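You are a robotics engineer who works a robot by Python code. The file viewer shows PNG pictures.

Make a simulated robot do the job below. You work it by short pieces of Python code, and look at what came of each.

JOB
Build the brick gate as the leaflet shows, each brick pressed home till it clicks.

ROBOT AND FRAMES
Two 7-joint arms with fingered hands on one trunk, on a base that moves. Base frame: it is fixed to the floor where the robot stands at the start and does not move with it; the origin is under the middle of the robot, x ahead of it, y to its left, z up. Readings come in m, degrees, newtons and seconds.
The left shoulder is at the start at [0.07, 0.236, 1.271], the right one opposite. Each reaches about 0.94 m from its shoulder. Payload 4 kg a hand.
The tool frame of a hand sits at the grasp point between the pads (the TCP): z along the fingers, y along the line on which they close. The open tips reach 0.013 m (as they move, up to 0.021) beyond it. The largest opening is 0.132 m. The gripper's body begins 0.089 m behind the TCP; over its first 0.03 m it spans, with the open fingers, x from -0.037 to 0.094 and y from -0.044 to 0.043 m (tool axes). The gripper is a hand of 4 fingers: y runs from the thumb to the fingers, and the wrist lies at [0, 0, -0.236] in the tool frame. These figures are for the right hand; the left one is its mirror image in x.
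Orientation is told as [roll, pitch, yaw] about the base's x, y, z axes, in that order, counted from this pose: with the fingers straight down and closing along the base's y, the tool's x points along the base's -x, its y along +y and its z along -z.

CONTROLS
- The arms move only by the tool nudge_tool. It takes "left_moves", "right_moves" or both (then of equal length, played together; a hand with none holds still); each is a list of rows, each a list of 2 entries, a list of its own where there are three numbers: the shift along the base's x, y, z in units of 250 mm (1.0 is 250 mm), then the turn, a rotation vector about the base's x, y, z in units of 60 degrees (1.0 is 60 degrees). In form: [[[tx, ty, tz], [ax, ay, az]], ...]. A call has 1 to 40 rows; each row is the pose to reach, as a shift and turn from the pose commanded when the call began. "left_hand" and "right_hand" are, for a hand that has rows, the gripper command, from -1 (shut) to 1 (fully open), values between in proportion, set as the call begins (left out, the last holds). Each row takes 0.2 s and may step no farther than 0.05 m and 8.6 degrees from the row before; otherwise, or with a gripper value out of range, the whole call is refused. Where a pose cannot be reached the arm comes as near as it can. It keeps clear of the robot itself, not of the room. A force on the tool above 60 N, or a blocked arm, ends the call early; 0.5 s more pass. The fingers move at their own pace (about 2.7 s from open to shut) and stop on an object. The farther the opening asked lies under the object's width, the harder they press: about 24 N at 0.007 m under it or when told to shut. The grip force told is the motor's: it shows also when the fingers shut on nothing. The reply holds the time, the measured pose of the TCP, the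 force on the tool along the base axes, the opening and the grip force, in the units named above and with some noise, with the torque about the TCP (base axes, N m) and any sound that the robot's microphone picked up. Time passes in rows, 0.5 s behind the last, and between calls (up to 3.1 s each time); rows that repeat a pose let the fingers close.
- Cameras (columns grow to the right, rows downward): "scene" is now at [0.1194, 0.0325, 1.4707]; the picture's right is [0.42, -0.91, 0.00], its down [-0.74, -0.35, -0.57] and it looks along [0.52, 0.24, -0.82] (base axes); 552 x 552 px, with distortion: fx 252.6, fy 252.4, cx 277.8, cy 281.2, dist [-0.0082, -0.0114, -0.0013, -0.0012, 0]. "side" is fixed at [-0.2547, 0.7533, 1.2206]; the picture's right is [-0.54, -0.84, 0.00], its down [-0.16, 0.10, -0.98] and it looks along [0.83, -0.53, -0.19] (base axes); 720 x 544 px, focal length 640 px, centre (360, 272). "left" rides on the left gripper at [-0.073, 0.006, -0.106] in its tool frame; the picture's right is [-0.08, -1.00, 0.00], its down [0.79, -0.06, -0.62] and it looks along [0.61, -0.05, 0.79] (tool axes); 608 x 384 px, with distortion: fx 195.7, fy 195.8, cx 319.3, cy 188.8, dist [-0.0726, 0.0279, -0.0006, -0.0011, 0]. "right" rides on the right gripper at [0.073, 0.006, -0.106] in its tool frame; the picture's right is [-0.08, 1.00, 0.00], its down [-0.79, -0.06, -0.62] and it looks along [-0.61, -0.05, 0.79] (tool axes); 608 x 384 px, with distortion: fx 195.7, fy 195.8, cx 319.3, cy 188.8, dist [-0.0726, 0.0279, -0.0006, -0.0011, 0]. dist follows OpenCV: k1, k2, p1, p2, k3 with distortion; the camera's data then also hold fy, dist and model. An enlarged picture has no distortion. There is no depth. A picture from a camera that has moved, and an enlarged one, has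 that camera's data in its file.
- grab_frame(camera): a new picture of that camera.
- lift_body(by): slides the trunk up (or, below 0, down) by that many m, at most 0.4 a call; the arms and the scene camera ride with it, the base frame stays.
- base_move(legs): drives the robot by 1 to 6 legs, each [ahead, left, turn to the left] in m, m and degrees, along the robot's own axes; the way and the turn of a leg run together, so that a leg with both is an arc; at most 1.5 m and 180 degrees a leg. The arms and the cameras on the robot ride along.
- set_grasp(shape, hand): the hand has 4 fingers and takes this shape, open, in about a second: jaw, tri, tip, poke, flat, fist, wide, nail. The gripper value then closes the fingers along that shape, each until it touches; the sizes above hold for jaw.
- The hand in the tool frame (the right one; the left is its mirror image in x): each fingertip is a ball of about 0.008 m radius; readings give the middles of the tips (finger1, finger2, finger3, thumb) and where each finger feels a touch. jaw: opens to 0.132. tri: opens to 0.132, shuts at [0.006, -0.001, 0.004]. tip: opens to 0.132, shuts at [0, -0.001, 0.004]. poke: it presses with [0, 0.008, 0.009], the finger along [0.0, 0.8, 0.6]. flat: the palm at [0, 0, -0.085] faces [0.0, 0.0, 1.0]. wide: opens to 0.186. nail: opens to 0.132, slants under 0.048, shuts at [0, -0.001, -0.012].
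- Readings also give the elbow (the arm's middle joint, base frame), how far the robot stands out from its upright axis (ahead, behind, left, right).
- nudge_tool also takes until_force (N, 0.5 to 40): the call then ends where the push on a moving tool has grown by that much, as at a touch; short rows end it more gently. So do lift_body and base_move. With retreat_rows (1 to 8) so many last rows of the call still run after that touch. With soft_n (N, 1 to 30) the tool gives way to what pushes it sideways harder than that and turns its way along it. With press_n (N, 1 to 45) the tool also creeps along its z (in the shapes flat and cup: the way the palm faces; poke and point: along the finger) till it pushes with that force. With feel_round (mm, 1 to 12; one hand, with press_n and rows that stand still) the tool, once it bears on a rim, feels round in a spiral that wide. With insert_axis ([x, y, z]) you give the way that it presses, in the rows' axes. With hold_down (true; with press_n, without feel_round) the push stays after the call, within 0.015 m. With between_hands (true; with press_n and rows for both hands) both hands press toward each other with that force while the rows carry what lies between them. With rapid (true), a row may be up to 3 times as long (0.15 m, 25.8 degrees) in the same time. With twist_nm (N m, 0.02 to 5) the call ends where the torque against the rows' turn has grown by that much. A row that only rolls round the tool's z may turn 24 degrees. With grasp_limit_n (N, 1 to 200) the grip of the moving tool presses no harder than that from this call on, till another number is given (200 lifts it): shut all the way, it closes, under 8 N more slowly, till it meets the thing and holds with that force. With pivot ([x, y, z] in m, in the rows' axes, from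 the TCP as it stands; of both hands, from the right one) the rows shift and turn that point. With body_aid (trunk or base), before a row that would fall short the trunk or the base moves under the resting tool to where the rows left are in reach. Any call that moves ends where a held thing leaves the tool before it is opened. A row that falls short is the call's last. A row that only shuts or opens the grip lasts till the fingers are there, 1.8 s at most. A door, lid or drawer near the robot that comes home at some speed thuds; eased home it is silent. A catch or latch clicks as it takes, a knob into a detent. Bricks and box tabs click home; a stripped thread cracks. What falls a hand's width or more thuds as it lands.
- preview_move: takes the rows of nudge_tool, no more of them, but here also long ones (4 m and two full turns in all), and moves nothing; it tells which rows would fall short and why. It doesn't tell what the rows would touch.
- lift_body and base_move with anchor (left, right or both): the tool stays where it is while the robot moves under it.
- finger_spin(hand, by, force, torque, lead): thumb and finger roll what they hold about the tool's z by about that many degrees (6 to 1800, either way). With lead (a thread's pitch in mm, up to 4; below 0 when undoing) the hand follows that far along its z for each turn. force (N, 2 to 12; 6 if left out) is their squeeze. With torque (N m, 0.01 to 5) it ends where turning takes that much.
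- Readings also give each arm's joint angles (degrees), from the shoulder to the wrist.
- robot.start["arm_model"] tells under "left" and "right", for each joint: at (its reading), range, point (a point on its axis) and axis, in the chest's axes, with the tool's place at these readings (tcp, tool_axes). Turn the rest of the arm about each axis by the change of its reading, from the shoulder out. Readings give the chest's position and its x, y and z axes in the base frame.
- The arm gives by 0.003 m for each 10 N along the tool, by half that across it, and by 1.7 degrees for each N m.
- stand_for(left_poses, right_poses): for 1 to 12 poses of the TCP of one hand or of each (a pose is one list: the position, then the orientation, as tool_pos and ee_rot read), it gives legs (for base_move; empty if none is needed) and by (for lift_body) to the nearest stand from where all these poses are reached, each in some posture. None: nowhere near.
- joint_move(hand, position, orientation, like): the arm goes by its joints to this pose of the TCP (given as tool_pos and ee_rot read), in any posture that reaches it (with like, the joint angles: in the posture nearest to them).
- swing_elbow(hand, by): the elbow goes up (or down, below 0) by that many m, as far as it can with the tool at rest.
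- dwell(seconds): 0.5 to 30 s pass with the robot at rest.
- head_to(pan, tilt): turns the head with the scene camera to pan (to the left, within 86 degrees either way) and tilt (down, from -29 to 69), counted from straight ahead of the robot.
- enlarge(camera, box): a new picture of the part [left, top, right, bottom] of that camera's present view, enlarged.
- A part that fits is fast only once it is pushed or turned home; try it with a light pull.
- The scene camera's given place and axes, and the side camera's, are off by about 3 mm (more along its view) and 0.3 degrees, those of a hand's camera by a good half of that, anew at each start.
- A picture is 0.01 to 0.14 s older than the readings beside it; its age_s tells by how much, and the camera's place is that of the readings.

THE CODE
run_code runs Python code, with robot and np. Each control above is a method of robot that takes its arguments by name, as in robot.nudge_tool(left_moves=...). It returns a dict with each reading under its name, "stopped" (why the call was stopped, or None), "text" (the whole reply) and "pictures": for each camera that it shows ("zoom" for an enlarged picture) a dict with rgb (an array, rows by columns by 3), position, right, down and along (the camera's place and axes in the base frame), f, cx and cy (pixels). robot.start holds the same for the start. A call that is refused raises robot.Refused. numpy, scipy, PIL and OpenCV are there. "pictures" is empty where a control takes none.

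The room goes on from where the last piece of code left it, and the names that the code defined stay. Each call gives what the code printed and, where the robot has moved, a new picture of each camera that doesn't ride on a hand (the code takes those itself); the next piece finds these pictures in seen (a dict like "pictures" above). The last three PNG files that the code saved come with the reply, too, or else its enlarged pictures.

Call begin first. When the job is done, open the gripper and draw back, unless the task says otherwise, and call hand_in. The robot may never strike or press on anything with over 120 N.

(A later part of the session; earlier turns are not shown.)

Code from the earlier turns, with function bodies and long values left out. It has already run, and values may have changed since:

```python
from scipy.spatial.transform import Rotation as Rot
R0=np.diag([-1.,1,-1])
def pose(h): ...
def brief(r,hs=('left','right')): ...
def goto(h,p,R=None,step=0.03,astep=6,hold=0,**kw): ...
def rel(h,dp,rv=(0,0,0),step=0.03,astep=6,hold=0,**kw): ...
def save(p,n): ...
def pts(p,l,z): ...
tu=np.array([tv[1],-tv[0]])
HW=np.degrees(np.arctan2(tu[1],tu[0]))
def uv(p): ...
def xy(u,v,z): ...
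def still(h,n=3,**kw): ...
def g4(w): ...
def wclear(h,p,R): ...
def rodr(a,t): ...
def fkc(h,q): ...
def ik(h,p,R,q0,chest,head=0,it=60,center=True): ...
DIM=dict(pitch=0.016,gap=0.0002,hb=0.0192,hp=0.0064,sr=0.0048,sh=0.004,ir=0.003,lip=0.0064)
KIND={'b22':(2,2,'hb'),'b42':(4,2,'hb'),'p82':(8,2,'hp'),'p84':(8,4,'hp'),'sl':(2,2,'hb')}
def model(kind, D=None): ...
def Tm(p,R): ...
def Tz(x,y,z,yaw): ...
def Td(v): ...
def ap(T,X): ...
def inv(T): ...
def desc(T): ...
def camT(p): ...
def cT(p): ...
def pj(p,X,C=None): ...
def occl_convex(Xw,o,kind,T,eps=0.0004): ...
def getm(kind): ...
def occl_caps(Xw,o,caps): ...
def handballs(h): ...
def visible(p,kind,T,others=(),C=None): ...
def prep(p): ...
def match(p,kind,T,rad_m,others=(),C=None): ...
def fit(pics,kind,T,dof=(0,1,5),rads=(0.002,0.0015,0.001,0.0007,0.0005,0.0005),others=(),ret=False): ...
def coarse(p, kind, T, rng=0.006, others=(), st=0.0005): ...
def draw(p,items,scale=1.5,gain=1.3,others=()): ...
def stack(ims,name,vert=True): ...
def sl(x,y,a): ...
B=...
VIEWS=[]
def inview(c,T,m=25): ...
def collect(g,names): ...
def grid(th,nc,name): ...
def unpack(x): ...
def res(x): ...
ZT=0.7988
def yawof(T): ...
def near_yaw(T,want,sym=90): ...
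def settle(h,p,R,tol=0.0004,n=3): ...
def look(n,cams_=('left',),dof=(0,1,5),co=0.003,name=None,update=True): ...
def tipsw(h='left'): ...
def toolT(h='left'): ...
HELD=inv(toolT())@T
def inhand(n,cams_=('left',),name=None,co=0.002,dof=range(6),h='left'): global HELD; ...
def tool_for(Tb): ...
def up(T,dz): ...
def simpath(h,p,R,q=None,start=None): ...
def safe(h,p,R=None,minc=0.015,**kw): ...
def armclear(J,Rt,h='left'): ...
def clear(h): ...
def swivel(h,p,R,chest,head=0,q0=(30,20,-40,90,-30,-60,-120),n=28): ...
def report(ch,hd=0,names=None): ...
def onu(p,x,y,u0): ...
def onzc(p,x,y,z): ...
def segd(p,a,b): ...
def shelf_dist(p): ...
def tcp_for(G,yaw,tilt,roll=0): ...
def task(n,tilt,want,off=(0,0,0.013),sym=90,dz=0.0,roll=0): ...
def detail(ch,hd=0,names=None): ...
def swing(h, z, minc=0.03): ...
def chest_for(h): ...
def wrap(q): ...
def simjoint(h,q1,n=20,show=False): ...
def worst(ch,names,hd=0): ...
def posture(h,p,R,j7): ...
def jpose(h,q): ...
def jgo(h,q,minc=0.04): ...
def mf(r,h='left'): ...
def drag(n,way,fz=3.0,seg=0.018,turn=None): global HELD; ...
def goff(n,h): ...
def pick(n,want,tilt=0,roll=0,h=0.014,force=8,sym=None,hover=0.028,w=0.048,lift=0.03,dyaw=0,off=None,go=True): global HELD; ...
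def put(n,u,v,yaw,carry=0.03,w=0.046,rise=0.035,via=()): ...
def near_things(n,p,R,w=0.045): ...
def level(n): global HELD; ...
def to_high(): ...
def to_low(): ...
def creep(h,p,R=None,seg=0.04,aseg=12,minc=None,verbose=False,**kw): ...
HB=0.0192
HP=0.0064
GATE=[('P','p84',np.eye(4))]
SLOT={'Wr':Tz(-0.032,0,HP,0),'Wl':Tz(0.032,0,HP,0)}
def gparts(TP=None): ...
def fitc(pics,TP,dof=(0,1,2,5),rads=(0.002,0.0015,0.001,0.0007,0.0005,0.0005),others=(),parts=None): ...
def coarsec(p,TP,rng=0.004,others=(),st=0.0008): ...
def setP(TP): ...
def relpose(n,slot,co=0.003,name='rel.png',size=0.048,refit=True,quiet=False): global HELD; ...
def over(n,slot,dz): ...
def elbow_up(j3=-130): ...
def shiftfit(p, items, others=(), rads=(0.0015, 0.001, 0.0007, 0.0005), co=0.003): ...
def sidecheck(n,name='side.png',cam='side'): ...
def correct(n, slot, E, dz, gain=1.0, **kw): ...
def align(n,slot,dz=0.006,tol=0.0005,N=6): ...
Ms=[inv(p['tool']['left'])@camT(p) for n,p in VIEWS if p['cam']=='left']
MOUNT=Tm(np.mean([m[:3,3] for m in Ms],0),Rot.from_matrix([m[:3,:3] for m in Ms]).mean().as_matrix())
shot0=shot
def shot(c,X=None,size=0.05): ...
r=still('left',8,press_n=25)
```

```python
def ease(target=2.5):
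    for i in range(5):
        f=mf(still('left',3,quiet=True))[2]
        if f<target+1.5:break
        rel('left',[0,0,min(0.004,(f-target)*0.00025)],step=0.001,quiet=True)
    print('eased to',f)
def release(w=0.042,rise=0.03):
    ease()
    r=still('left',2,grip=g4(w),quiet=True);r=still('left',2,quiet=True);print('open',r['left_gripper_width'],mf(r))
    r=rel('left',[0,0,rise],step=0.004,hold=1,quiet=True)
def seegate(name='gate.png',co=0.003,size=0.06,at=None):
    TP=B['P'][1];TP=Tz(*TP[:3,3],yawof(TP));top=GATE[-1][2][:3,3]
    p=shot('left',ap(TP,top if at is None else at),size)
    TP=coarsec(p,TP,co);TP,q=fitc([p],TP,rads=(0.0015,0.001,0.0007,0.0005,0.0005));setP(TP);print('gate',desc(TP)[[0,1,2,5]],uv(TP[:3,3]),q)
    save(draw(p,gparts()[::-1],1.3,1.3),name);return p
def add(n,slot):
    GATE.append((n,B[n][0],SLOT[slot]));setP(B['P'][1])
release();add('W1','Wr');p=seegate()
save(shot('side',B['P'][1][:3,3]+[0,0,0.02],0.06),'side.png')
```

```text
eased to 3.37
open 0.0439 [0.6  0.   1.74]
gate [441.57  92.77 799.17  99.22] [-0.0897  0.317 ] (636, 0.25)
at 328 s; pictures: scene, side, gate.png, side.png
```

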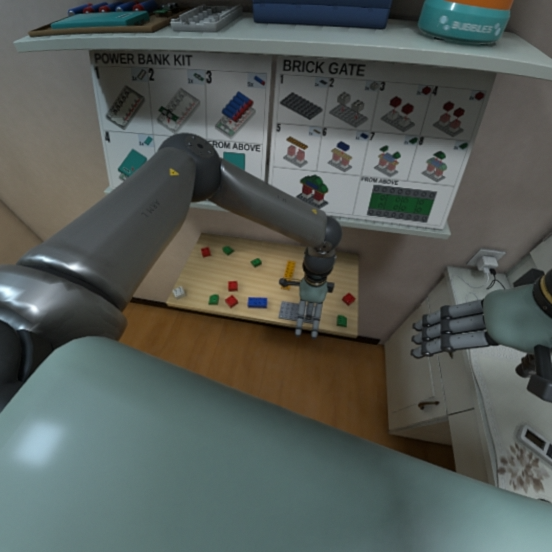

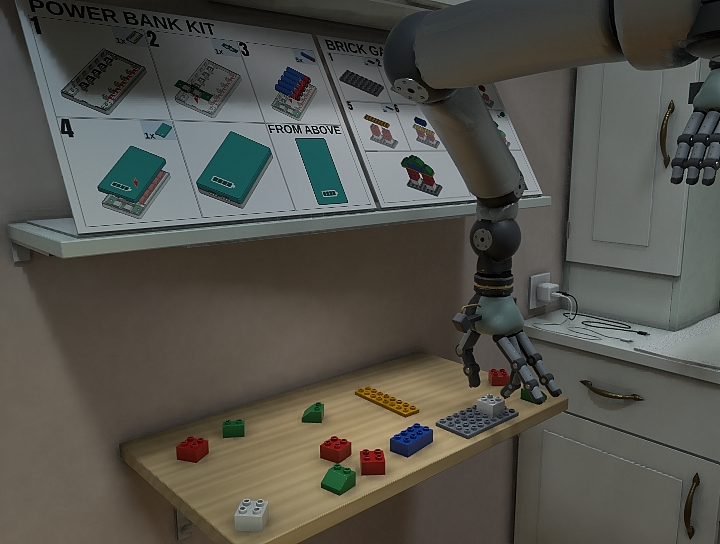

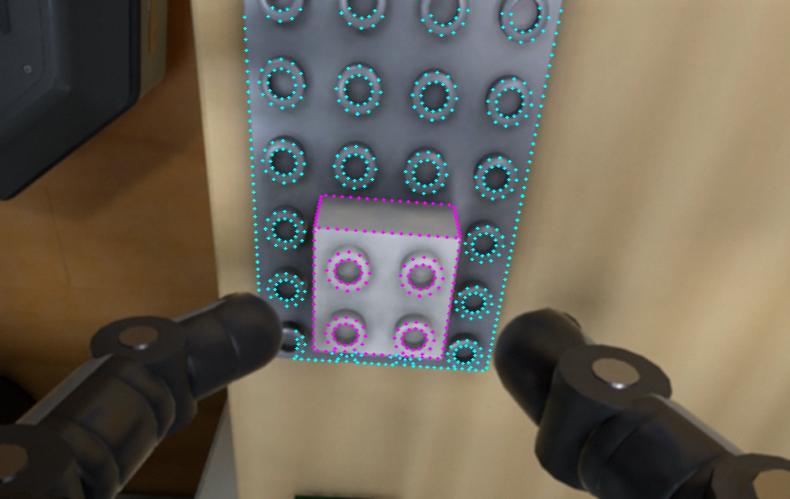

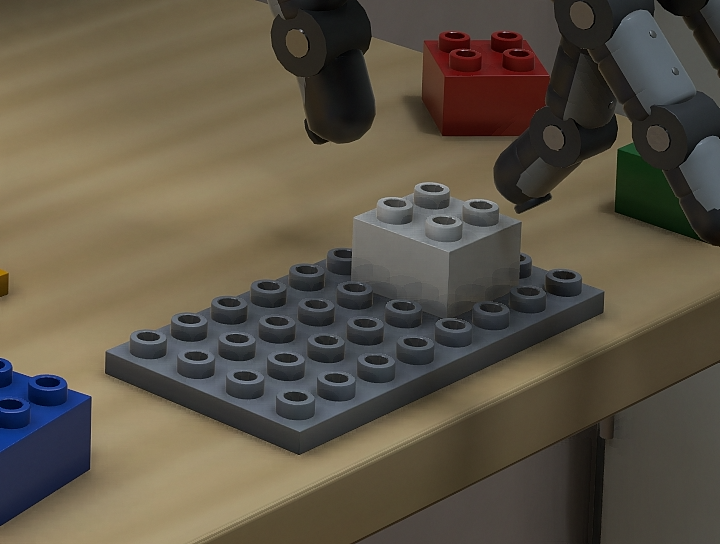

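```python
def gate_top(): return ZT+max(L[2,3]+DIM[KIND[k][2]] for n,k,L in GATE)+0.0045
def to_row(n,want,sym=90):
    T=B[n][1];z=max(gate_top()+0.03,0.865);u,v=uv(pose('left')[0])
    if pose('left')[0][2]<z-0.003: creep('left',*tcp_for(xy(min(u,-0.095),v,z-0.004),HW+90,0))
    u2,v2=uv(T[:3,3]);y=near_yaw(T,want,sym)
    if v2>0.45 and v<0.42: creep('left',*tcp_for(xy(-0.105,0.43,z-0.004),HW+90,0),seg=0.06)
    creep('left',*tcp_for(xy(u2-0.005,v2,0.86 if v2>0.45 else z),y,0),seg=0.06)
def to_site(n,slot,dz=0.014):
    S_=B['P'][1]@SLOT[slot];zc=max(gate_top()+0.012,ZT+0.04,S_[2,3]+dz);T=toolT()@HELD;u,v=uv(T[:3,3])
    if v>0.45:
        creep('left',*tool_for(Tz(*xy(u-0.005,v,ZT+0.042),yawof(T))))
        yb=yawof(S_)
        if v>0.5: creep('left',*tool_for(Tz(*xy(-0.105,0.47,max(zc,ZT+0.042)),yb)),seg=0.06)
        else: creep('left',*tool_for(Tz(*xy(-0.10,v,zc),yb)),seg=0.06)
    else: creep('left',*tool_for(Tz(*xy(u,v,zc),yawof(S_))))
    T=up(S_,zc-S_[2,3]);T[:2,3]-=tu*0.008
    creep('left',*tool_for(T),seg=0.05);elbow_up()
    creep('left',*over(n,slot,dz));still('left',1,quiet=True)
    E,p=relpose(n,slot,co=0.005);sidecheck(n);return E
to_row('W2',55)
T,ps=pick('W2',55,tilt=0,roll=0,h=0.016,w=0.045,force=24)
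def canon(n):
    # turn a square brick's frame so that its x points to the hand camera
    global HELD
    a=yawof(Tm([0,0,0],R0)@HELD);s=90 if B[n][0]=='b22' else 180
    if B[n][0]!='sl':HELD=HELD@Tz(0,0,0,-s*round(a/s))
canon('W2');E=to_site('W2','Wl')
```

```text
at [0.4402, 0.0606, 0.8642] [0.1, 0.2, 98.7] q [91.2, 12.2, -123.4, 89.0, -56.6, 1.6, -4.4] least clearance 0.047
at [0.4071, 0.2016, 0.8642] [0.2, 0.0, 98.7] q [91.0, 35.4, -123.1, 102.9, -57.9, -6.0, -15.8] least clearance 0.047
at [0.3663, 0.5047, 0.8655] [0.3, 0.1, 52.6] q [92.0, 72.5, -123.6, 92.8, -58.5, -1.0, -107.4] least clearance 0.044
room at the grasp (np.float64(0.0714), 'G2', 7)
at [0.372, 0.506, 0.8494] [-0.1, -0.1, 52.1] q [89.6, 70.7, -123.8, 90.5, -55.6, -0.8, -108.1] least clearance 0.041
W2 seen [371.13 503.42 799.13   0.     0.    52.46] moved [-1.4 -1.7 -1.1] (175, 0.27)
W2 seen [372.52 503.36 799.12   0.     0.    52.5 ] moved [ 1.4 -0.1 -0. ] (179, 0.3)
W2 seen [370.31 503.71 799.54   0.     0.    52.4 ] moved [-2.2  0.3  0.4] (179, 0.27)
W2 seen [371.14 503.23 799.32   0.     0.    52.46] moved [ 0.8 -0.5 -0.2] (180, 0.32)
tips [[24.1, 103.5, 34.6], [1.4, 30.9, 16.5], [-21.9, 101.8, 33.6], [1.3, -31.3, 17.4]]
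left pos [0.3712, 0.505, 0.8206] rot [0.3, 0.4, 52.7] F [-0.7, -0.5, -0.7] T [-0.01, 0.03, -0.03] w 0.0277 gf 23.8 elbow [0.1572, 0.5491, 1.3121]
t 348.6 stopped None ['left_mean force: [0.05, -0.08, 0.03]', 'left_touch: [-, [-0.0002, 0.0164, 0.0034], -, [0.0009, -0.0166, 0.0035]]', 'right_mean force: [-0.24, -0.13, 0.27]', "left joints allow a turn about the tool's z of: [70.0, -290.0]"]
W2 world [370.95 504.2  830.61  -0.79  -0.07  52.45] in hand [ -1.23  -0.07 -18.43  -1.07  -0.43  -0.12] (163, 0.43)
at [0.3668, 0.5039, 0.8589] [1.1, 0.1, 52.7] q [90.2, 71.4, -122.2, 91.9, -59.0, -1.3, -107.2] least clearance 0.043
at [0.4022, 0.2417, 0.8581] [1.2, 0.8, 99.4] q [80.9, 44.8, -109.7, 101.1, -65.1, -9.8, -25.8] least clearance 0.034
at [0.4257, 0.1256, 0.8608] [1.0, 0.4, 99.4] q [80.5, 26.8, -107.3, 93.0, -68.6, -8.6, -15.0] least clearance 0.028
elbow up: clearance 0.033 -> 0.045 least 0.038
  q [93.3, 21.1, -127.2, 95.8, -53.6, 0.5, -7.0] {'arm': np.float64(0.045)} None False
at [0.4361, 0.1249, 0.8399] [0.8, 0.1, 99.3] q [90.5, 19.5, -127.8, 91.3, -52.2, 0.3, -9.1] least clearance 0.03
brick from its place [ 0.05  0.27 13.62 -0.51 -0.03  0.17] hand [ -0.92  -0.07 -17.95  -1.14  -0.18  -0.03] (167, 0.18) plate [442.65  92.59 799.57  99.11] (433, 0.17)
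side view: gate shift [0.23 0.68]  brick against gate (right, down) [0.01 0.19]
at 363 s; pictures: scene, side, hand.png, rel.png, side.png
```

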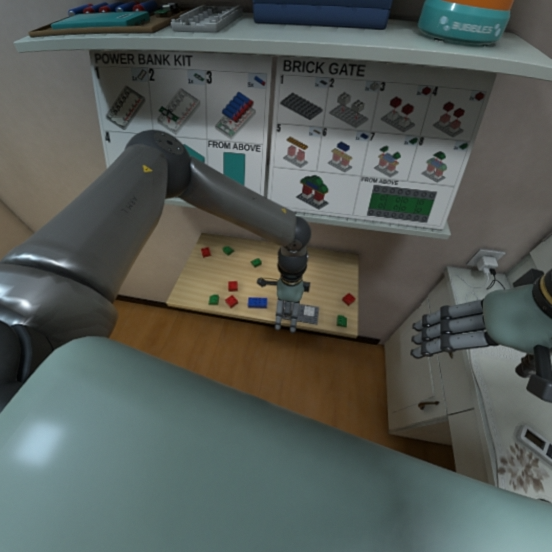

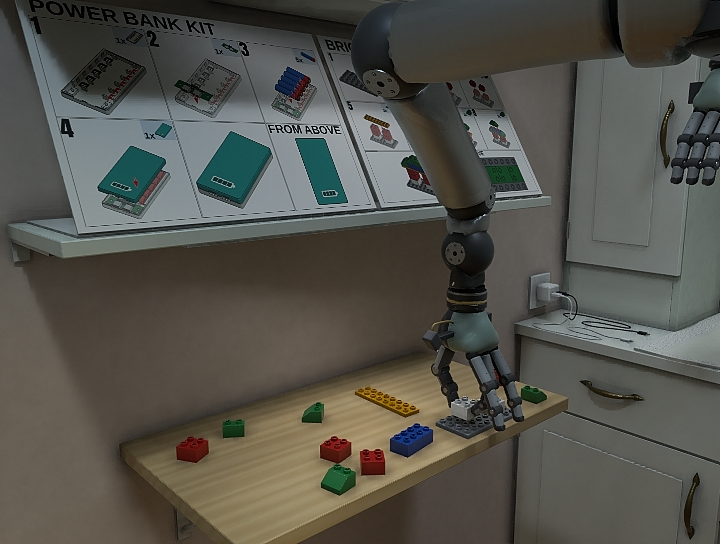

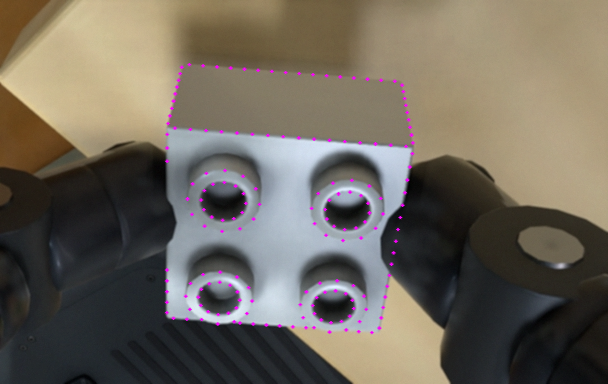

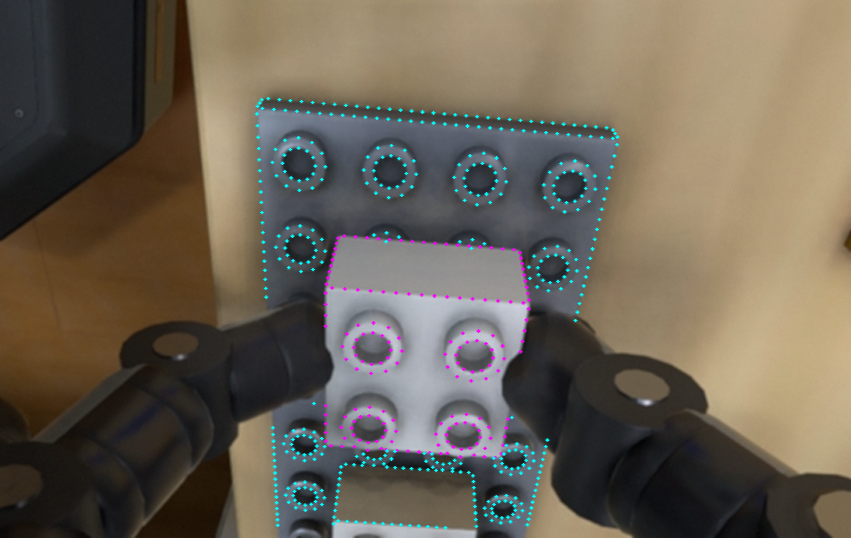

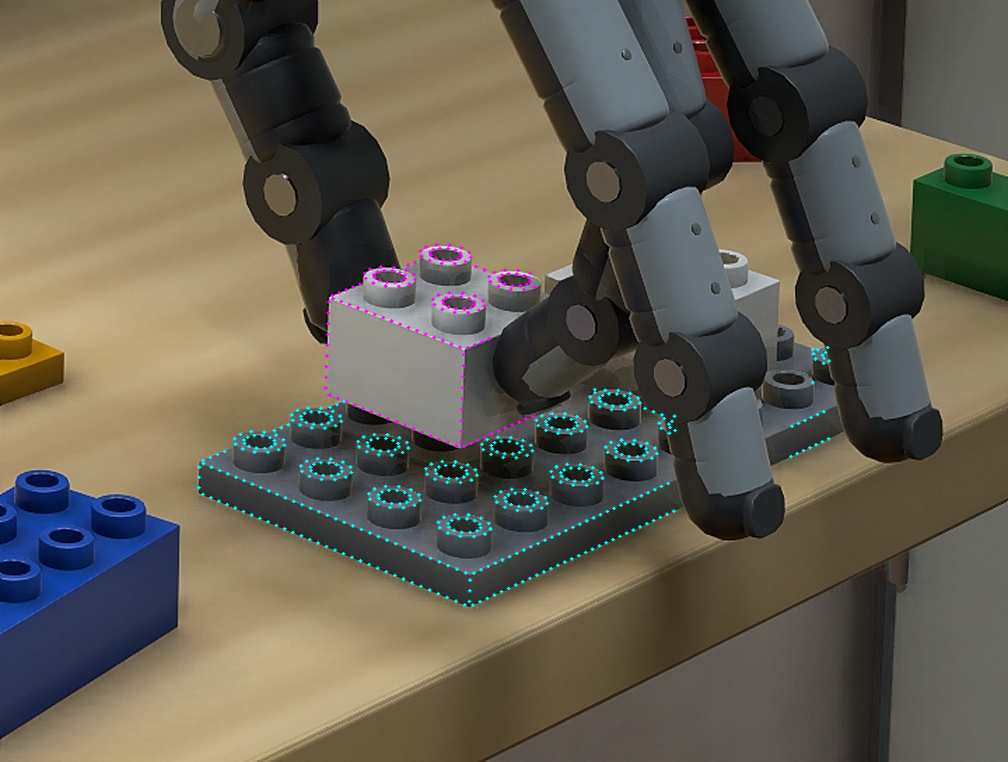

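```python
def heard(r): return [l for l in r['text'].split('\n') if l.startswith('heard')]
def land(n,slot,tol=0.9):
    for tr in range(4):
        E=align(n,slot,dz=0.0062)
        r=rel('left',[0,0,-0.008],step=0.0007,until_force=3.5,quiet=True)
        E,p=relpose(n,slot,co=0.0016);e=desc(E)
        if np.hypot(e[0],e[1])<tol and abs(e[5])<1.5 and r['stopped']:return E
        print('off, again');rel('left',[0,0,0.003],step=0.001,hold=1,quiet=True)
    raise RuntimeError('not landed')
def press(n,slot,forces=(12,20,27),rows=8):
    for f in forces:
        r=still('left',rows,press_n=f,quiet=True);print('press',f,r['left_force'],r['left_wrist_torque'],r['left_gripper_width'],heard(r),[l for l in r['text'].split('\n') if 'touch' in l or 'leant' in l])
        E,p=relpose(n,slot,co=0.0016)
        if any('click' in l for l in heard(r)):return True
        e=desc(E)
        if f>15 and e[2]>3 or np.hypot(e[0],e[1])>1.2 or r['stopped']:break
    return False
brief0=brief
def brief(r,hs=('left','right')):
    if r['stopped'] and 'changed by as much' in r['stopped']: print('touch at',r['left_tool_pos'],heard(r));return
    brief0(r,hs)
E=land('W2','Wl');ok=press('W2','Wl')
if ok: release();add('W2','Wl');p=seegate()
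save(shot('side',B['P'][1][:3,3]+[0,0,0.02],0.06),'side.png')
```

```text
brick from its place [ 0.04  0.28 13.6  -0.5  -0.03  0.16] hand [ -0.91  -0.07 -17.94  -1.13  -0.17  -0.05] (167, 0.21) plate [442.65  92.62 799.6   99.1 ] (433, 0.18)
brick from its place [-0.78 -0.39  5.73  0.16  0.12 -0.3 ] hand [ -0.98  -0.08 -18.    -1.17  -0.13  -0.03] (173, 0.19) plate [442.49  92.27 801.7   99.16] (405, 0.16)
brick from its place [ 2.06  0.11  5.93 -0.04  0.04 -0.29] hand [ -0.94  -0.09 -17.96  -1.19  -0.18  -0.02] (164, 0.16) plate [442.59  92.35 798.61  99.25] (298, 0.47)
brick from its place [-1.53 -0.14  6.46  0.    0.03 -0.24] hand [ -0.93  -0.08 -17.96  -1.18  -0.2   -0.02] (168, 0.18) plate [442.17  93.89 799.8   99.15] (420, 0.17)
brick from its place [-1.17 -0.86  5.56  0.08  0.1  -0.29] hand [ -0.97  -0.1  -17.97  -1.16  -0.13  -0.03] (167, 0.2) plate [442.07  94.47 799.09  99.2 ] (436, 0.17)
brick from its place [ 0.46  0.29  5.82 -0.06  0.07 -0.27] hand [ -0.95  -0.1  -17.96  -1.21  -0.15  -0.02] (168, 0.16) plate [441.66  93.71 799.32  99.15] (419, 0.17)
brick from its place [ 0.45  0.14  5.88 -0.06  0.05 -0.25] hand [ -0.93  -0.09 -17.94  -1.21  -0.17  -0.01] (168, 0.16) plate [441.73  93.83 799.38  99.15] (429, 0.17)
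touch at [0.4374, 0.1256, 0.8286] []
brick from its place [ 0.09  0.03  3.56  0.06 -0.67  0.02] hand [ -0.77  -0.07 -18.    -1.15  -0.91   0.06] (167, 0.19) plate [441.93  93.55 799.86  98.97] (429, 0.17)
press 12 [-1.9, 1.1, 11.2] [0.03, -0.05, 0.02] 0.0285 [] ['left_touch: [-, [-0.0007, 0.0163, 0.0032], -, [0.0004, -0.0159, 0.0043]]']
brick from its place [ 0.07  0.    0.95 -0.   -1.3   0.04] hand [ -0.59   0.35 -17.3   -0.99  -1.5    0.05] (169, 0.2) plate [441.56  93.2  800.06  98.89] (405, 0.19)
press 20 [-3.1, 2.6, 20.2] [0.08, -0.11, 0.01] 0.0287 [] ['left_touch: [-, [0.0, 0.0167, 0.0038], -, [-0.0008, -0.0182, 0.0066]]']
brick from its place [ 0.02 -0.06  0.61 -0.24 -0.8   0.  ] hand [ -0.62   0.95 -16.95  -0.87  -1.07  -0.03] (167, 0.16) plate [441.57  93.78 799.55  98.76] (404, 0.19)
press 27 [-3.3, 3.7, 26.8] [0.05, -0.19, -0.07] 0.0299 [] ['left_touch: [-, [-0.0002, 0.0184, 0.0042], -, [-0.0009, -0.0172, 0.0064]]']
brick from its place [-0.04 -0.09  0.44 -0.5  -0.01 -0.1 ] hand [ -0.66   1.68 -16.53  -0.9   -0.36  -0.1 ] (168, 0.2) plate [442.01  93.92 800.36  98.89] (407, 0.21)
at 374 s; pictures: scene, side, rel.png, side.png
```

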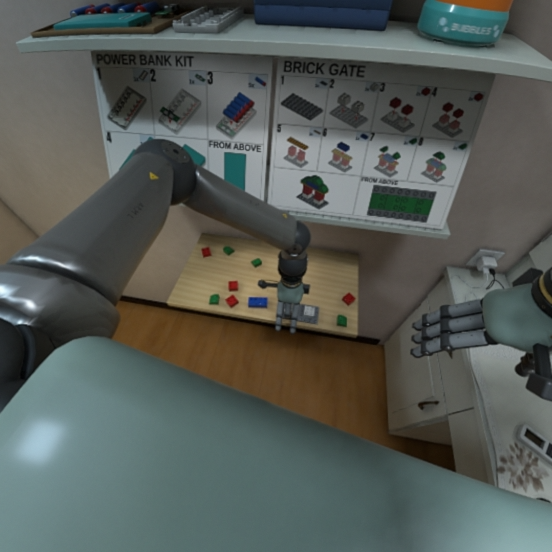

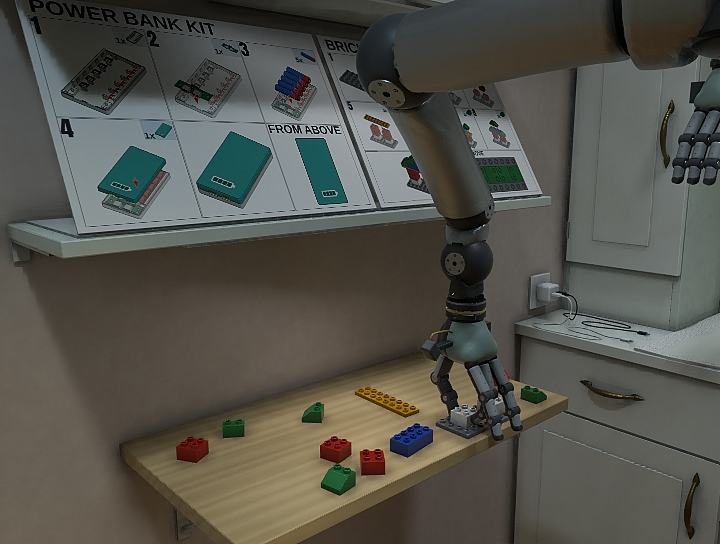

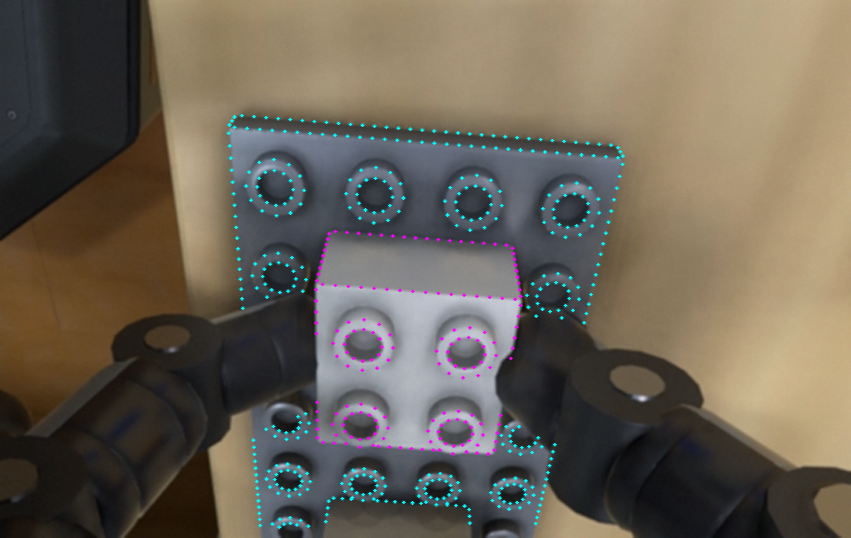

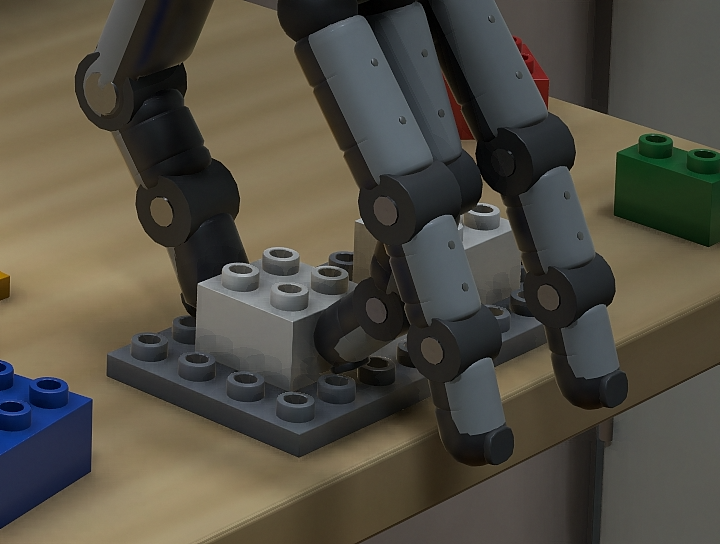

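```python
release(rise=0.026);add('W2','Wl');p=seegate()
def toppress(local,forces=(15,22,30),rows=7,shut=True,yaw=None,hover=0.008):
    # local: point on the stud tops, in the plate's frame
    if shut:
        r=still('left',2,grip=-1,grasp_limit_n=20,quiet=True);r=still('left',3,quiet=True);print('shut',r['left_gripper_width'],r['left_fingertips'])
    TP=B['P'][1];G=ap(TP,local);y=yawof(TP) if yaw is None else yaw
    p,R=tcp_for(G+[0,0,0.009+hover],y,0);creep('left',p,R);settle('left',p,R,tol=0.001,n=2)
    seegate(at=local);G=ap(B['P'][1],local);p,R=tcp_for(G+[0,0,0.009+hover-0.003],y,0);goto('left',p,R,step=0.002,until_force=3,quiet=True)
    r=rel('left',[0,0,-0.016],step=0.001,until_force=3,quiet=True)
    if not r['stopped']:raise RuntimeError('no top felt')
    print('tips',((ap(inv(B['P'][1]),tipsw())[[1,3]]-local)*1000).round(1).tolist())
    ok=[]
    for f in forces:
        r=still('left',rows,press_n=f,quiet=True);print('press',f,r['left_force'],r['left_wrist_torque'],r['left_tool_pos'],heard(r),[l for l in r['text'].split('\n') if 'touch' in l or 'leant' in l])
        ok+=heard(r)
        if ok or r['stopped']:break
    save(shot('side',G,0.06),'side.png')
    ease();rel('left',[0,0,0.018],step=0.003,hold=1,quiet=True)
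    return ok
ok=toppress(np.array([0.032,0,HP+HB+0.004]))
```

```text
eased to 2.3
open 0.0427 [-0.13 -0.06 -0.22]
gate [441.46  94.18 800.78  98.99] [-0.0896  0.3184] (839, 0.28)
shut 0.0 [[-0.0235, 0.0838, 0.0009], [-0.0006, 0.0067, 0.0048], [0.0226, 0.0826, 0.0017], [-0.0001, -0.0038, 0.0034]]
at [0.4349, 0.1255, 0.8517] [0.0, 0.0, 98.9] q [90.3, 21.6, -123.6, 93.4, -56.4, -1.8, -9.9] least clearance 0.036
gate [441.31  93.19 799.5   98.92] [-0.0899  0.3174] (706, 0.28)
touch at [0.4348, 0.1245, 0.8434] []
tips [[0.5, 8.3, 9.5], [0.0, -2.2, 10.9]]
press 15 [-2.0, 2.0, 15.0] [0.12, 0.03, 0.01] [0.436, 0.125, 0.8424] ['heard: click'] []
eased to 3.93
at 399 s; pictures: scene, side, gate.png, side.png
```

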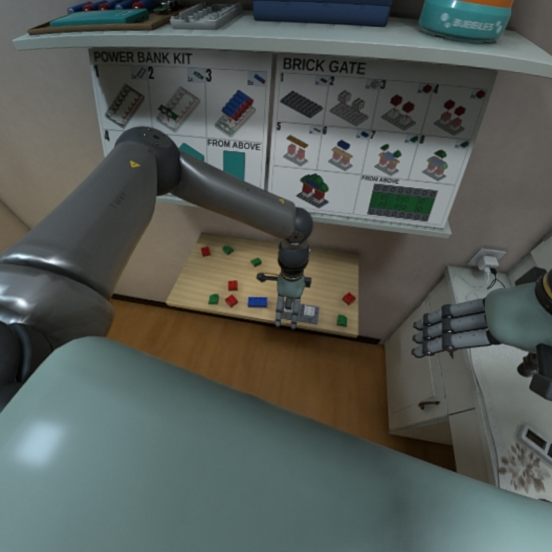

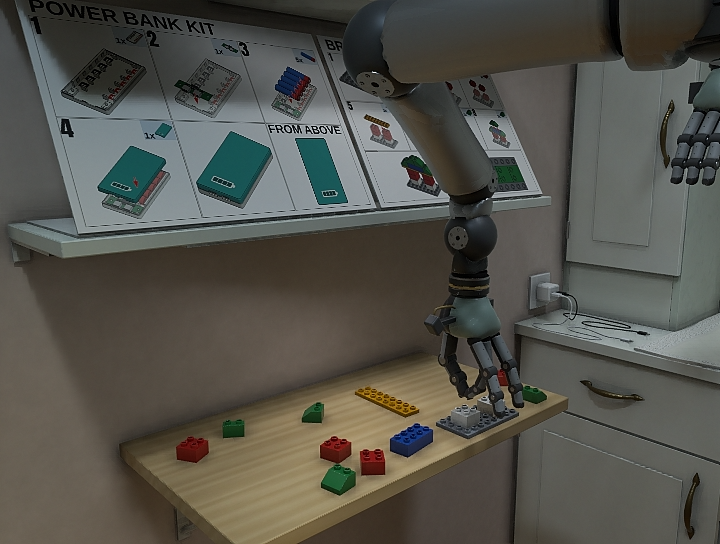

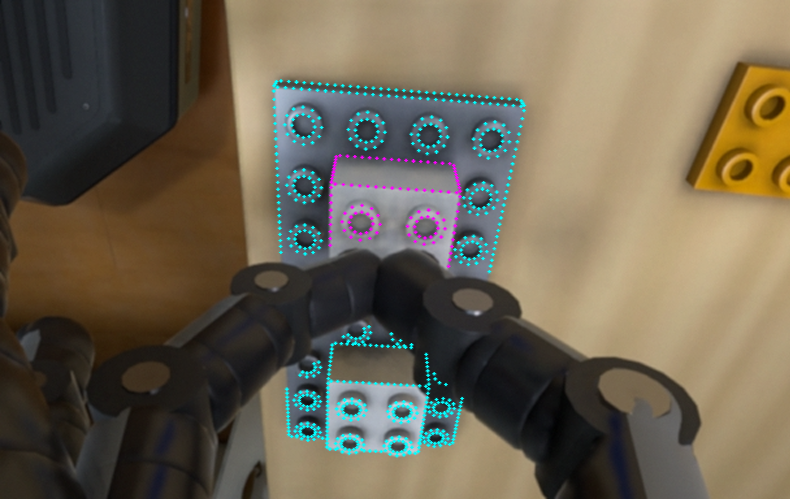

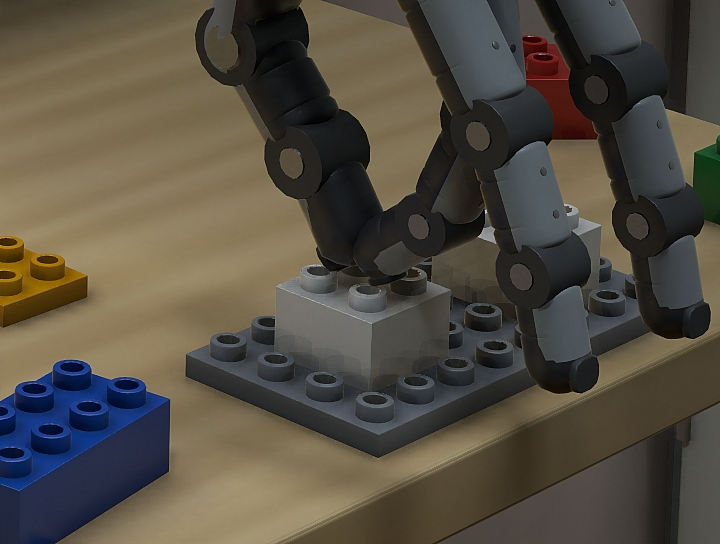

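```python
still('left',2,grip=g4(0.045),quiet=True)
to_row('R2',60)
T,ps=pick('R2',60,tilt=0,roll=0,h=0.0145,w=0.045,force=24)
canon('R2');E=to_site('R2','Rr1')
E=land('R2','Rr1');ok=press('R2','Rr1',forces=(12,19,25))
if ok: release();add('R2','Rr1');p=seegate()
save(shot('side',B['P'][1][:3,3]+[0,0,0.03],0.06),'side.png')
```

```text
at [0.4296, 0.1251, 0.8665] [0.0, -0.1, 98.8] q [91.5, 22.6, -122.4, 96.1, -58.2, -2.0, -8.5] least clearance 0.045
at [0.4085, 0.2017, 0.8672] [-0.1, 0.2, 98.9] q [92.2, 36.0, -123.1, 103.9, -58.3, -5.8, -15.3] least clearance 0.047
at [0.3969, 0.3161, 0.865] [-0.1, 0.0, 61.2] q [92.7, 52.5, -124.0, 104.6, -58.4, -6.2, -68.9] least clearance 0.043
room at the grasp (np.float64(0.0156), 'G2', 6)
at [0.4032, 0.3197, 0.8454] [-0.1, 0.0, 61.2] q [90.3, 51.2, -124.2, 101.4, -56.3, -6.3, -70.5] least clearance 0.031
R2 seen [403.19 318.96 799.46   0.     0.    61.07] moved [ 0.6  1.3 -0.4] (191, 0.48)
R2 seen [402.   318.29 798.98   0.     0.    61.21] moved [-1.2 -0.7 -0.5] (189, 0.43)
R2 seen [402.41 317.89 800.22   0.     0.    61.16] moved [ 0.4 -0.4  1.2] (187, 0.4)
R2 seen [401.75 318.64 799.54   0.     0.    61.18] moved [-0.7  0.8 -0.7] (187, 0.4)
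tips [[24.2, 103.4, 28.8], [1.7, 32.0, 12.2], [-21.3, 105.1, 29.0], [1.0, -29.2, 12.4]]
left pos [0.4004, 0.3208, 0.8165] rot [0.1, -0.4, 61.0] F [0.4, -0.1, 0.3] T [0.03, 0.04, 0.02] w 0.0291 gf 24.2 elbow [0.2435, 0.4837, 1.3034]
t 416.8 stopped None ['left_mean force: [-0.16, -0.02, -0.06]', 'left_touch: [-, [-0.0004, 0.0168, 0.0041], -, [-0.0002, -0.0159, 0.003]]', 'right_mean force: [0.09, -0.11, -0.08]', "left joints allow a turn about the tool's z of: [100.0, -250.0]"]
R2 world [400.03 318.36 830.11  -0.53   0.04  61.29] in hand [ -1.74  -0.09 -15.33  -0.36   0.49   0.37] (177, 0.4)
at [0.3952, 0.3206, 0.8571] [0.3, -0.7, 60.9] q [91.0, 52.2, -123.2, 103.8, -58.8, -7.4, -69.4] least clearance 0.04
at [0.4017, 0.2446, 0.8555] [0.5, -0.8, 98.5] q [87.2, 43.1, -116.6, 103.5, -63.4, -8.4, -22.5] least clearance 0.038
at [0.437, 0.0633, 0.8551] [0.2, -0.5, 98.5] q [83.9, 16.1, -110.7, 87.9, -67.7, -5.3, -9.6] least clearance 0.036
elbow up: clearance 0.039 -> 0.049 least 0.043
  q [95.4, 9.7, -129.5, 90.5, -51.6, 5.3, -0.8] {'arm': np.float64(0.048)} None False
at [0.4459, 0.0615, 0.8554] [0.4, -0.3, 98.5] q [94.1, 10.0, -127.4, 88.2, -53.6, 5.2, -3.0] least clearance 0.041
brick from its place [-0.81  0.03 13.42 -0.45 -0.04 -0.19] hand [ -1.86  -0.15 -15.45  -0.5    0.58   0.25] (171, 0.26) plate [441.18  94.31 799.63  99.02] (377, 0.23)
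side view: gate shift [ 1.09 -0.05]  brick against gate (right, down) [-0.18 -0.58]
brick from its place [-0.82  0.04 13.4  -0.42 -0.09 -0.17] hand [ -1.86  -0.14 -15.46  -0.47   0.53   0.27] (172, 0.25) plate [441.18  94.31 799.65  99.02] (376, 0.23)
brick from its place [ 0.82  0.09  6.63  0.23  0.03 -0.11] hand [ -1.78  -0.08 -15.35  -0.32   0.49   0.35] (172, 0.24) plate [443.04  93.76 800.07  98.97] (367, 0.26)
brick from its place [-0.28  0.15  6.96  0.25 -0.24 -0.12] hand [ -1.71  -0.06 -15.33  -0.32   0.44   0.35] (167, 0.24) plate [442.14  93.34 799.7   98.9 ] (362, 0.25)
touch at [0.4468, 0.0639, 0.845] []
brick from its place [-0.28  0.1   3.05  0.24  0.61  0.03] hand [ -1.75  -0.07 -15.16  -0.42   1.15   0.39] (170, 0.27) plate [442.83  94.28 800.56  98.82] (352, 0.24)
press 12 [-1.4, 0.0, 10.8] [0.0, -0.01, 0.03] 0.0292 [] ['left_touch: [-, [0.0005, 0.0158, 0.0036], -, [0.0, -0.0162, 0.0021]]']
brick from its place [-0.23  0.1   2.3   0.23  0.74 -0.03] hand [ -1.7    0.15 -14.21  -0.22   1.14   0.3 ] (173, 0.28) plate [440.79  94.92 799.75  98.74] (360, 0.25)
press 19 [-1.5, 2.0, 18.9] [0.02, -0.01, 0.02] 0.0296 ['heard: click'] ['left_touch: [-, [0.0001, 0.0155, 0.0039], -, [-0.0005, -0.016, 0.0017]]']
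brick from its place [-0.14  0.06 -0.26  0.    0.01  0.01] hand [ -1.42   0.32 -13.45  -0.38   0.48   0.29] (182, 0.27) plate [442.16  92.98 800.09  98.91] (364, 0.25)
eased to 3.94
open 0.0409 [ 0.2  -0.37  0.05]
gate [440.84  92.61 798.72  98.77] [-0.0904  0.3169] (658, 0.27)
at 447 s; pictures: scene, side, rel.png, gate.png, side.png
```

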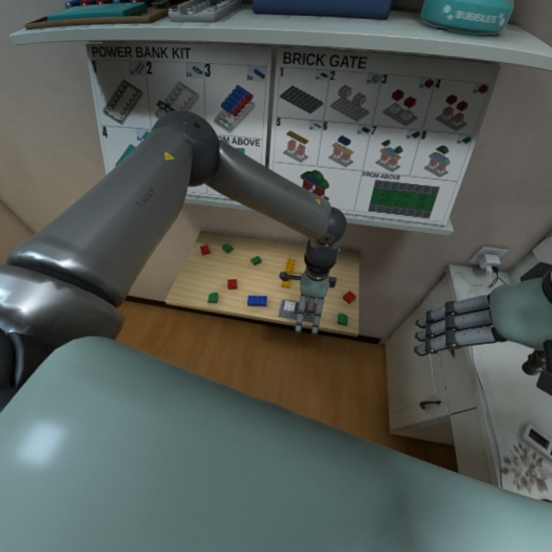

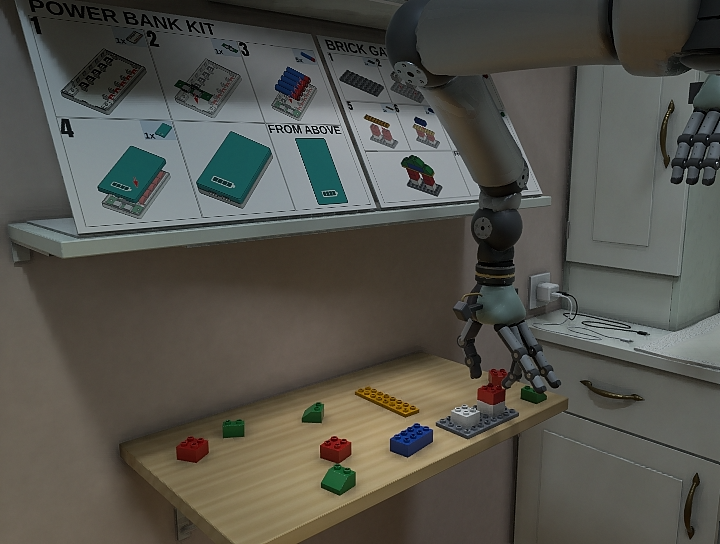

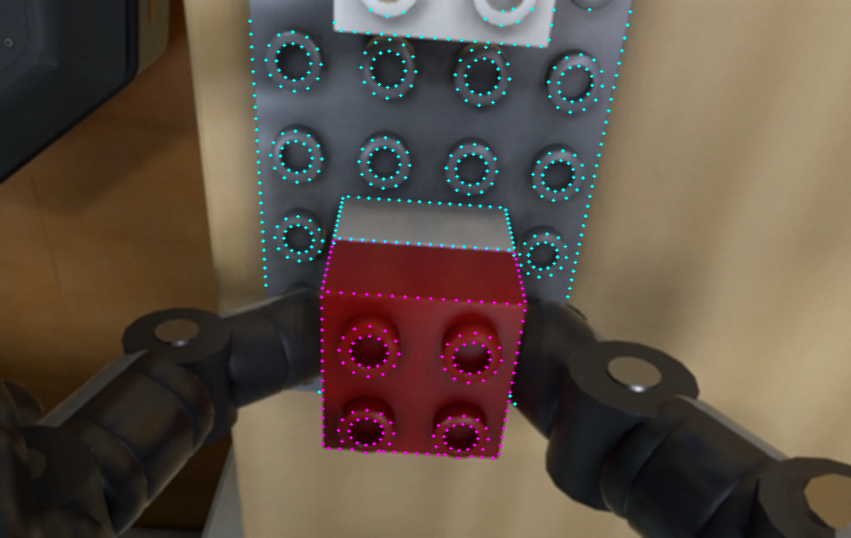

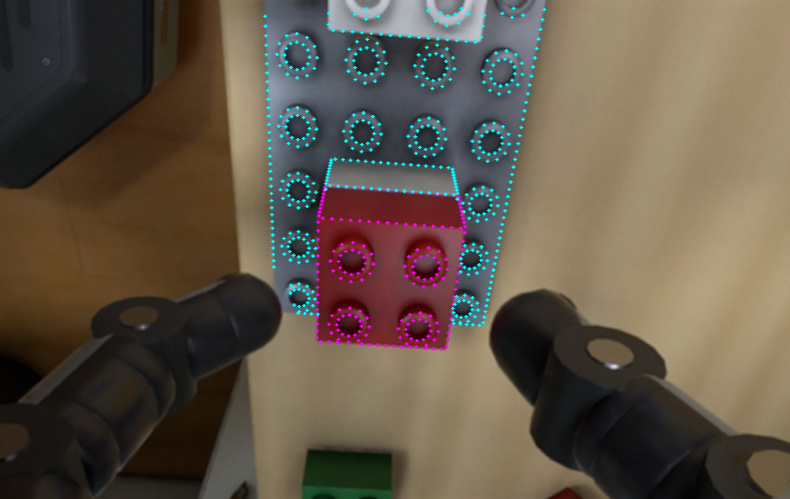

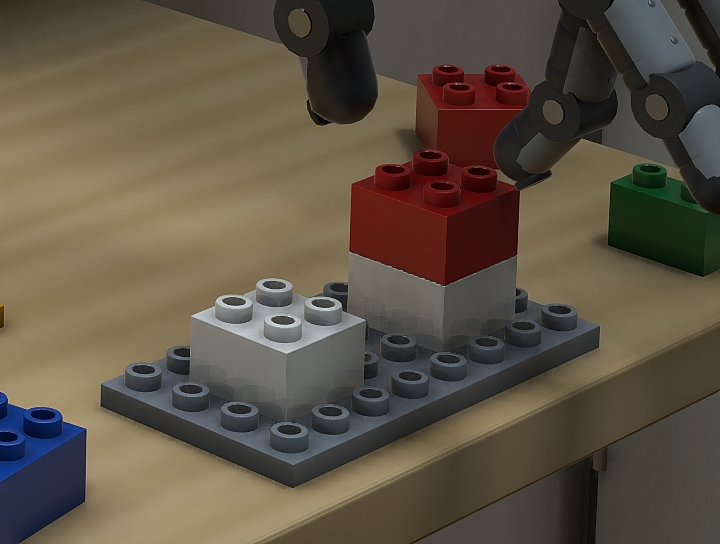

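```python
creep('left',*tcp_for(xy(-0.095,0.27,0.895),60,8),seg=0.05,grip=g4(0.045))
creep('left',*tcp_for(xy(-0.07,0.22,0.89),0,22,4),seg=0.05);elbow_up(-135)
creep('left',*tcp_for(xy(-0.035,0.17,0.86),-32,27,4),seg=0.03,verbose=True)
T,ps=pick('R4',-32,tilt=27,roll=4,h=0.0155,w=0.045);level('R4')
```

```text
at [0.4451, 0.0447, 0.8999] [0.1, -7.9, 59.6] q [101.5, 2.4, -128.9, 92.0, -58.1, 6.0, -32.0] least clearance 0.045
at [0.4742, 0.0009, 0.8946] [4.2, -22.3, -1.5] q [99.2, -1.4, -128.0, 95.5, -57.1, -16.2, -84.4] least clearance 0.054
elbow up: clearance 0.057 -> 0.057 least 0.057
  q [102.1, -4.3, -132.8, 95.9, -52.5, -13.6, -81.5] {'arm': np.float64(0.057)} None False
   [98.2, -0.9, -130.4, 94.0, -49.6, -18.7, -97.5] [0.3475, 0.2053, 1.3604] 0.063
   [94.0, 3.4, -126.7, 92.2, -46.4, -22.0, -114.6] [0.3488, 0.2317, 1.3333] 0.067
   [91.5, 5.2, -126.8, 89.0, -38.9, -21.6, -131.3] [0.3514, 0.2396, 1.3166] 0.071
at [0.5183, -0.0436, 0.865] [4.4, -27.0, -33.8] q [91.5, 5.2, -126.8, 89.0, -38.9, -21.6, -131.3] least clearance 0.063
room at the grasp (np.float64(0.0346), 'G4', 7)
at [0.5429, -0.0507, 0.8454] [4.4, -26.8, -34.5] q [88.7, 2.4, -127.9, 80.4, -36.4, -17.8, -135.3] least clearance 0.051
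R4 seen [544.34 -51.3  799.43   0.     0.   -32.46] moved [0.  1.3 0.6] (160, 0.4)
R4 seen [544.55 -53.   800.84   0.     0.   -32.44] moved [ 0.2 -1.7  1.4] (160, 0.47)
R4 seen [544.83 -51.79 799.49   0.     0.   -32.37] moved [ 0.3  1.2 -1.4] (160, 0.41)
R4 seen [544.36 -52.14 799.69   0.     0.   -32.53] moved [-0.5 -0.3  0.2] (160, 0.47)
tips [[12.9, 100.4, 49.1], [0.9, 30.5, 17.4], [-26.0, 97.3, 23.3], [0.8, -32.4, 14.5]]
left pos [0.5429, -0.0513, 0.82] rot [4.6, -27.2, -34.6] F [1.0, -0.5, 0.0] T [0.01, -0.01, -0.01] w 0.0278 gf 7.7 elbow [0.3459, 0.2202, 1.2823]
t 467.4 stopped None ['left_mean force: [0.21, 0.19, 0.31]', 'left_touch: [-, [-0.0003, 0.0155, 0.0033], -, [0.0002, -0.0161, 0.0033]]', 'right_mean force: [0.16, -0.02, 0.13]', "left joints allow a turn about the tool's z of: [50.0, -350.0]"]
R4 world [545.88 -52.   829.07   2.13   0.4  -32.45] in hand [ -8.07  -0.48 -18.22  -2.03  27.74  -0.09] (148, 0.49)
at 469 s; pictures: scene, side, hand.png
```

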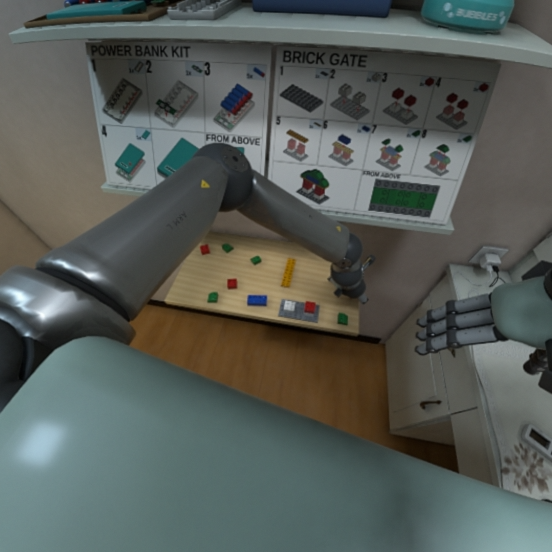

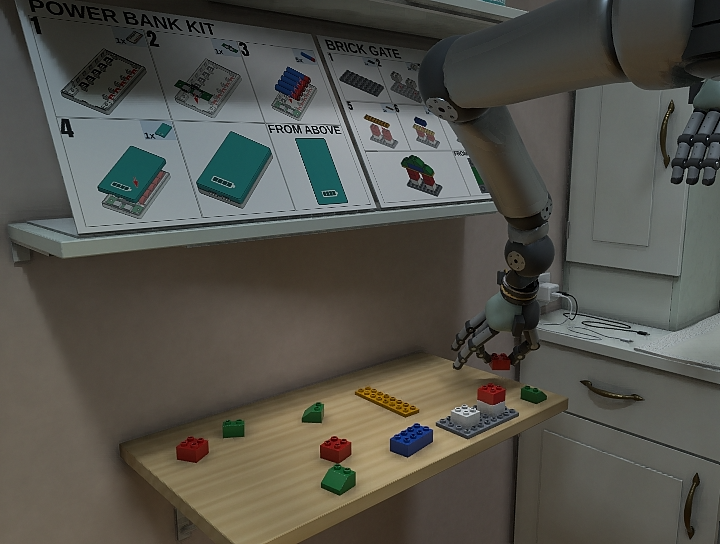

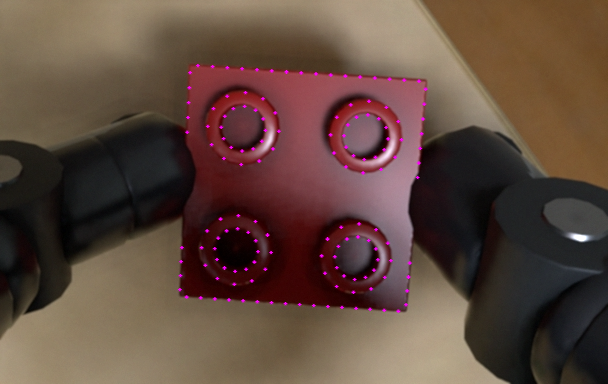

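```python
creep('left',*tool_for(Tz(*xy(-0.035,0.17,ZT+0.07),-25)))
creep('left',*tool_for(Tz(*xy(-0.06,0.42,ZT+0.07),15)),seg=0.06)
creep('left',*tool_for(Tz(*xy(-0.085,0.66,ZT+0.05),45)),seg=0.06)
put('R4',-0.093,0.728,55,carry=0.035)
print(near_things('R3',*task('R3',22,25,off=(0,0,0.0155),roll=4)))
creep('left',*tcp_for(xy(-0.05,0.58,0.86),25,22,4),seg=0.05)
T,ps=pick('R3',25,tilt=22,roll=4,h=0.0155,w=0.045);level('R3')
rel('left',[0,0,0.005],quiet=True)
put('R3',-0.095,0.546,62,carry=0.036,w=0.044)
```

```text
at [0.5175, -0.0459, 0.89] [4.6, -27.0, -26.9] q [92.9, 3.9, -123.1, 89.9, -46.9, -22.7, -121.6] least clearance 0.049
at [0.4542, 0.1997, 0.8875] [4.3, -27.3, 12.9] q [94.0, 28.8, -126.0, 113.0, -64.0, -36.3, -82.8] least clearance 0.052
at [0.3919, 0.4318, 0.8701] [4.9, -27.1, 42.8] q [88.8, 61.4, -123.6, 113.6, -64.9, -40.6, -84.2] least clearance 0.067
room at the put (np.float64(0.0454), 'G2', 8)
at [0.3757, 0.4964, 0.8552] [4.5, -27.6, 52.6] q [87.1, 67.9, -123.7, 108.4, -61.0, -39.3, -86.6] least clearance 0.084
touch at [0.3751, 0.4979, 0.8195] []
down at [375.73 499.22 799.62  -0.01  -0.3   55.16]
R4 seen [375.61 500.18 799.75   0.     0.    54.89] moved [-0.1  1.   0.1] (160, 0.23)
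uv [-0.0922  0.7297]
(np.float64(0.0004), 'G2', 3)
at [0.4395, 0.3583, 0.8648] [4.0, -22.0, 23.7] q [84.3, 56.3, -116.4, 108.9, -58.4, -35.0, -106.5] least clearance 0.063
room at the grasp (np.float64(0.0004), 'G2', 3)
Traceback (most recent call last):
  File "code65", line 8, in <module>
    T,ps=pick('R3',25,tilt=22,roll=4,h=0.0155,w=0.045);level('R3')
         ~~~~^^^^^^^^^^^^^^^^^^^^^^^^^^^^^^^^^^^^^^^^^
  File "code47", line 18, in pick
    if nt[0]<0.003:raise RuntimeError('no room')
                   ^^^^^^^^^^^^^^^^^^^^^^^^^^^^^
RuntimeError: no room
at 495 s; pictures: scene, side, put.png
```

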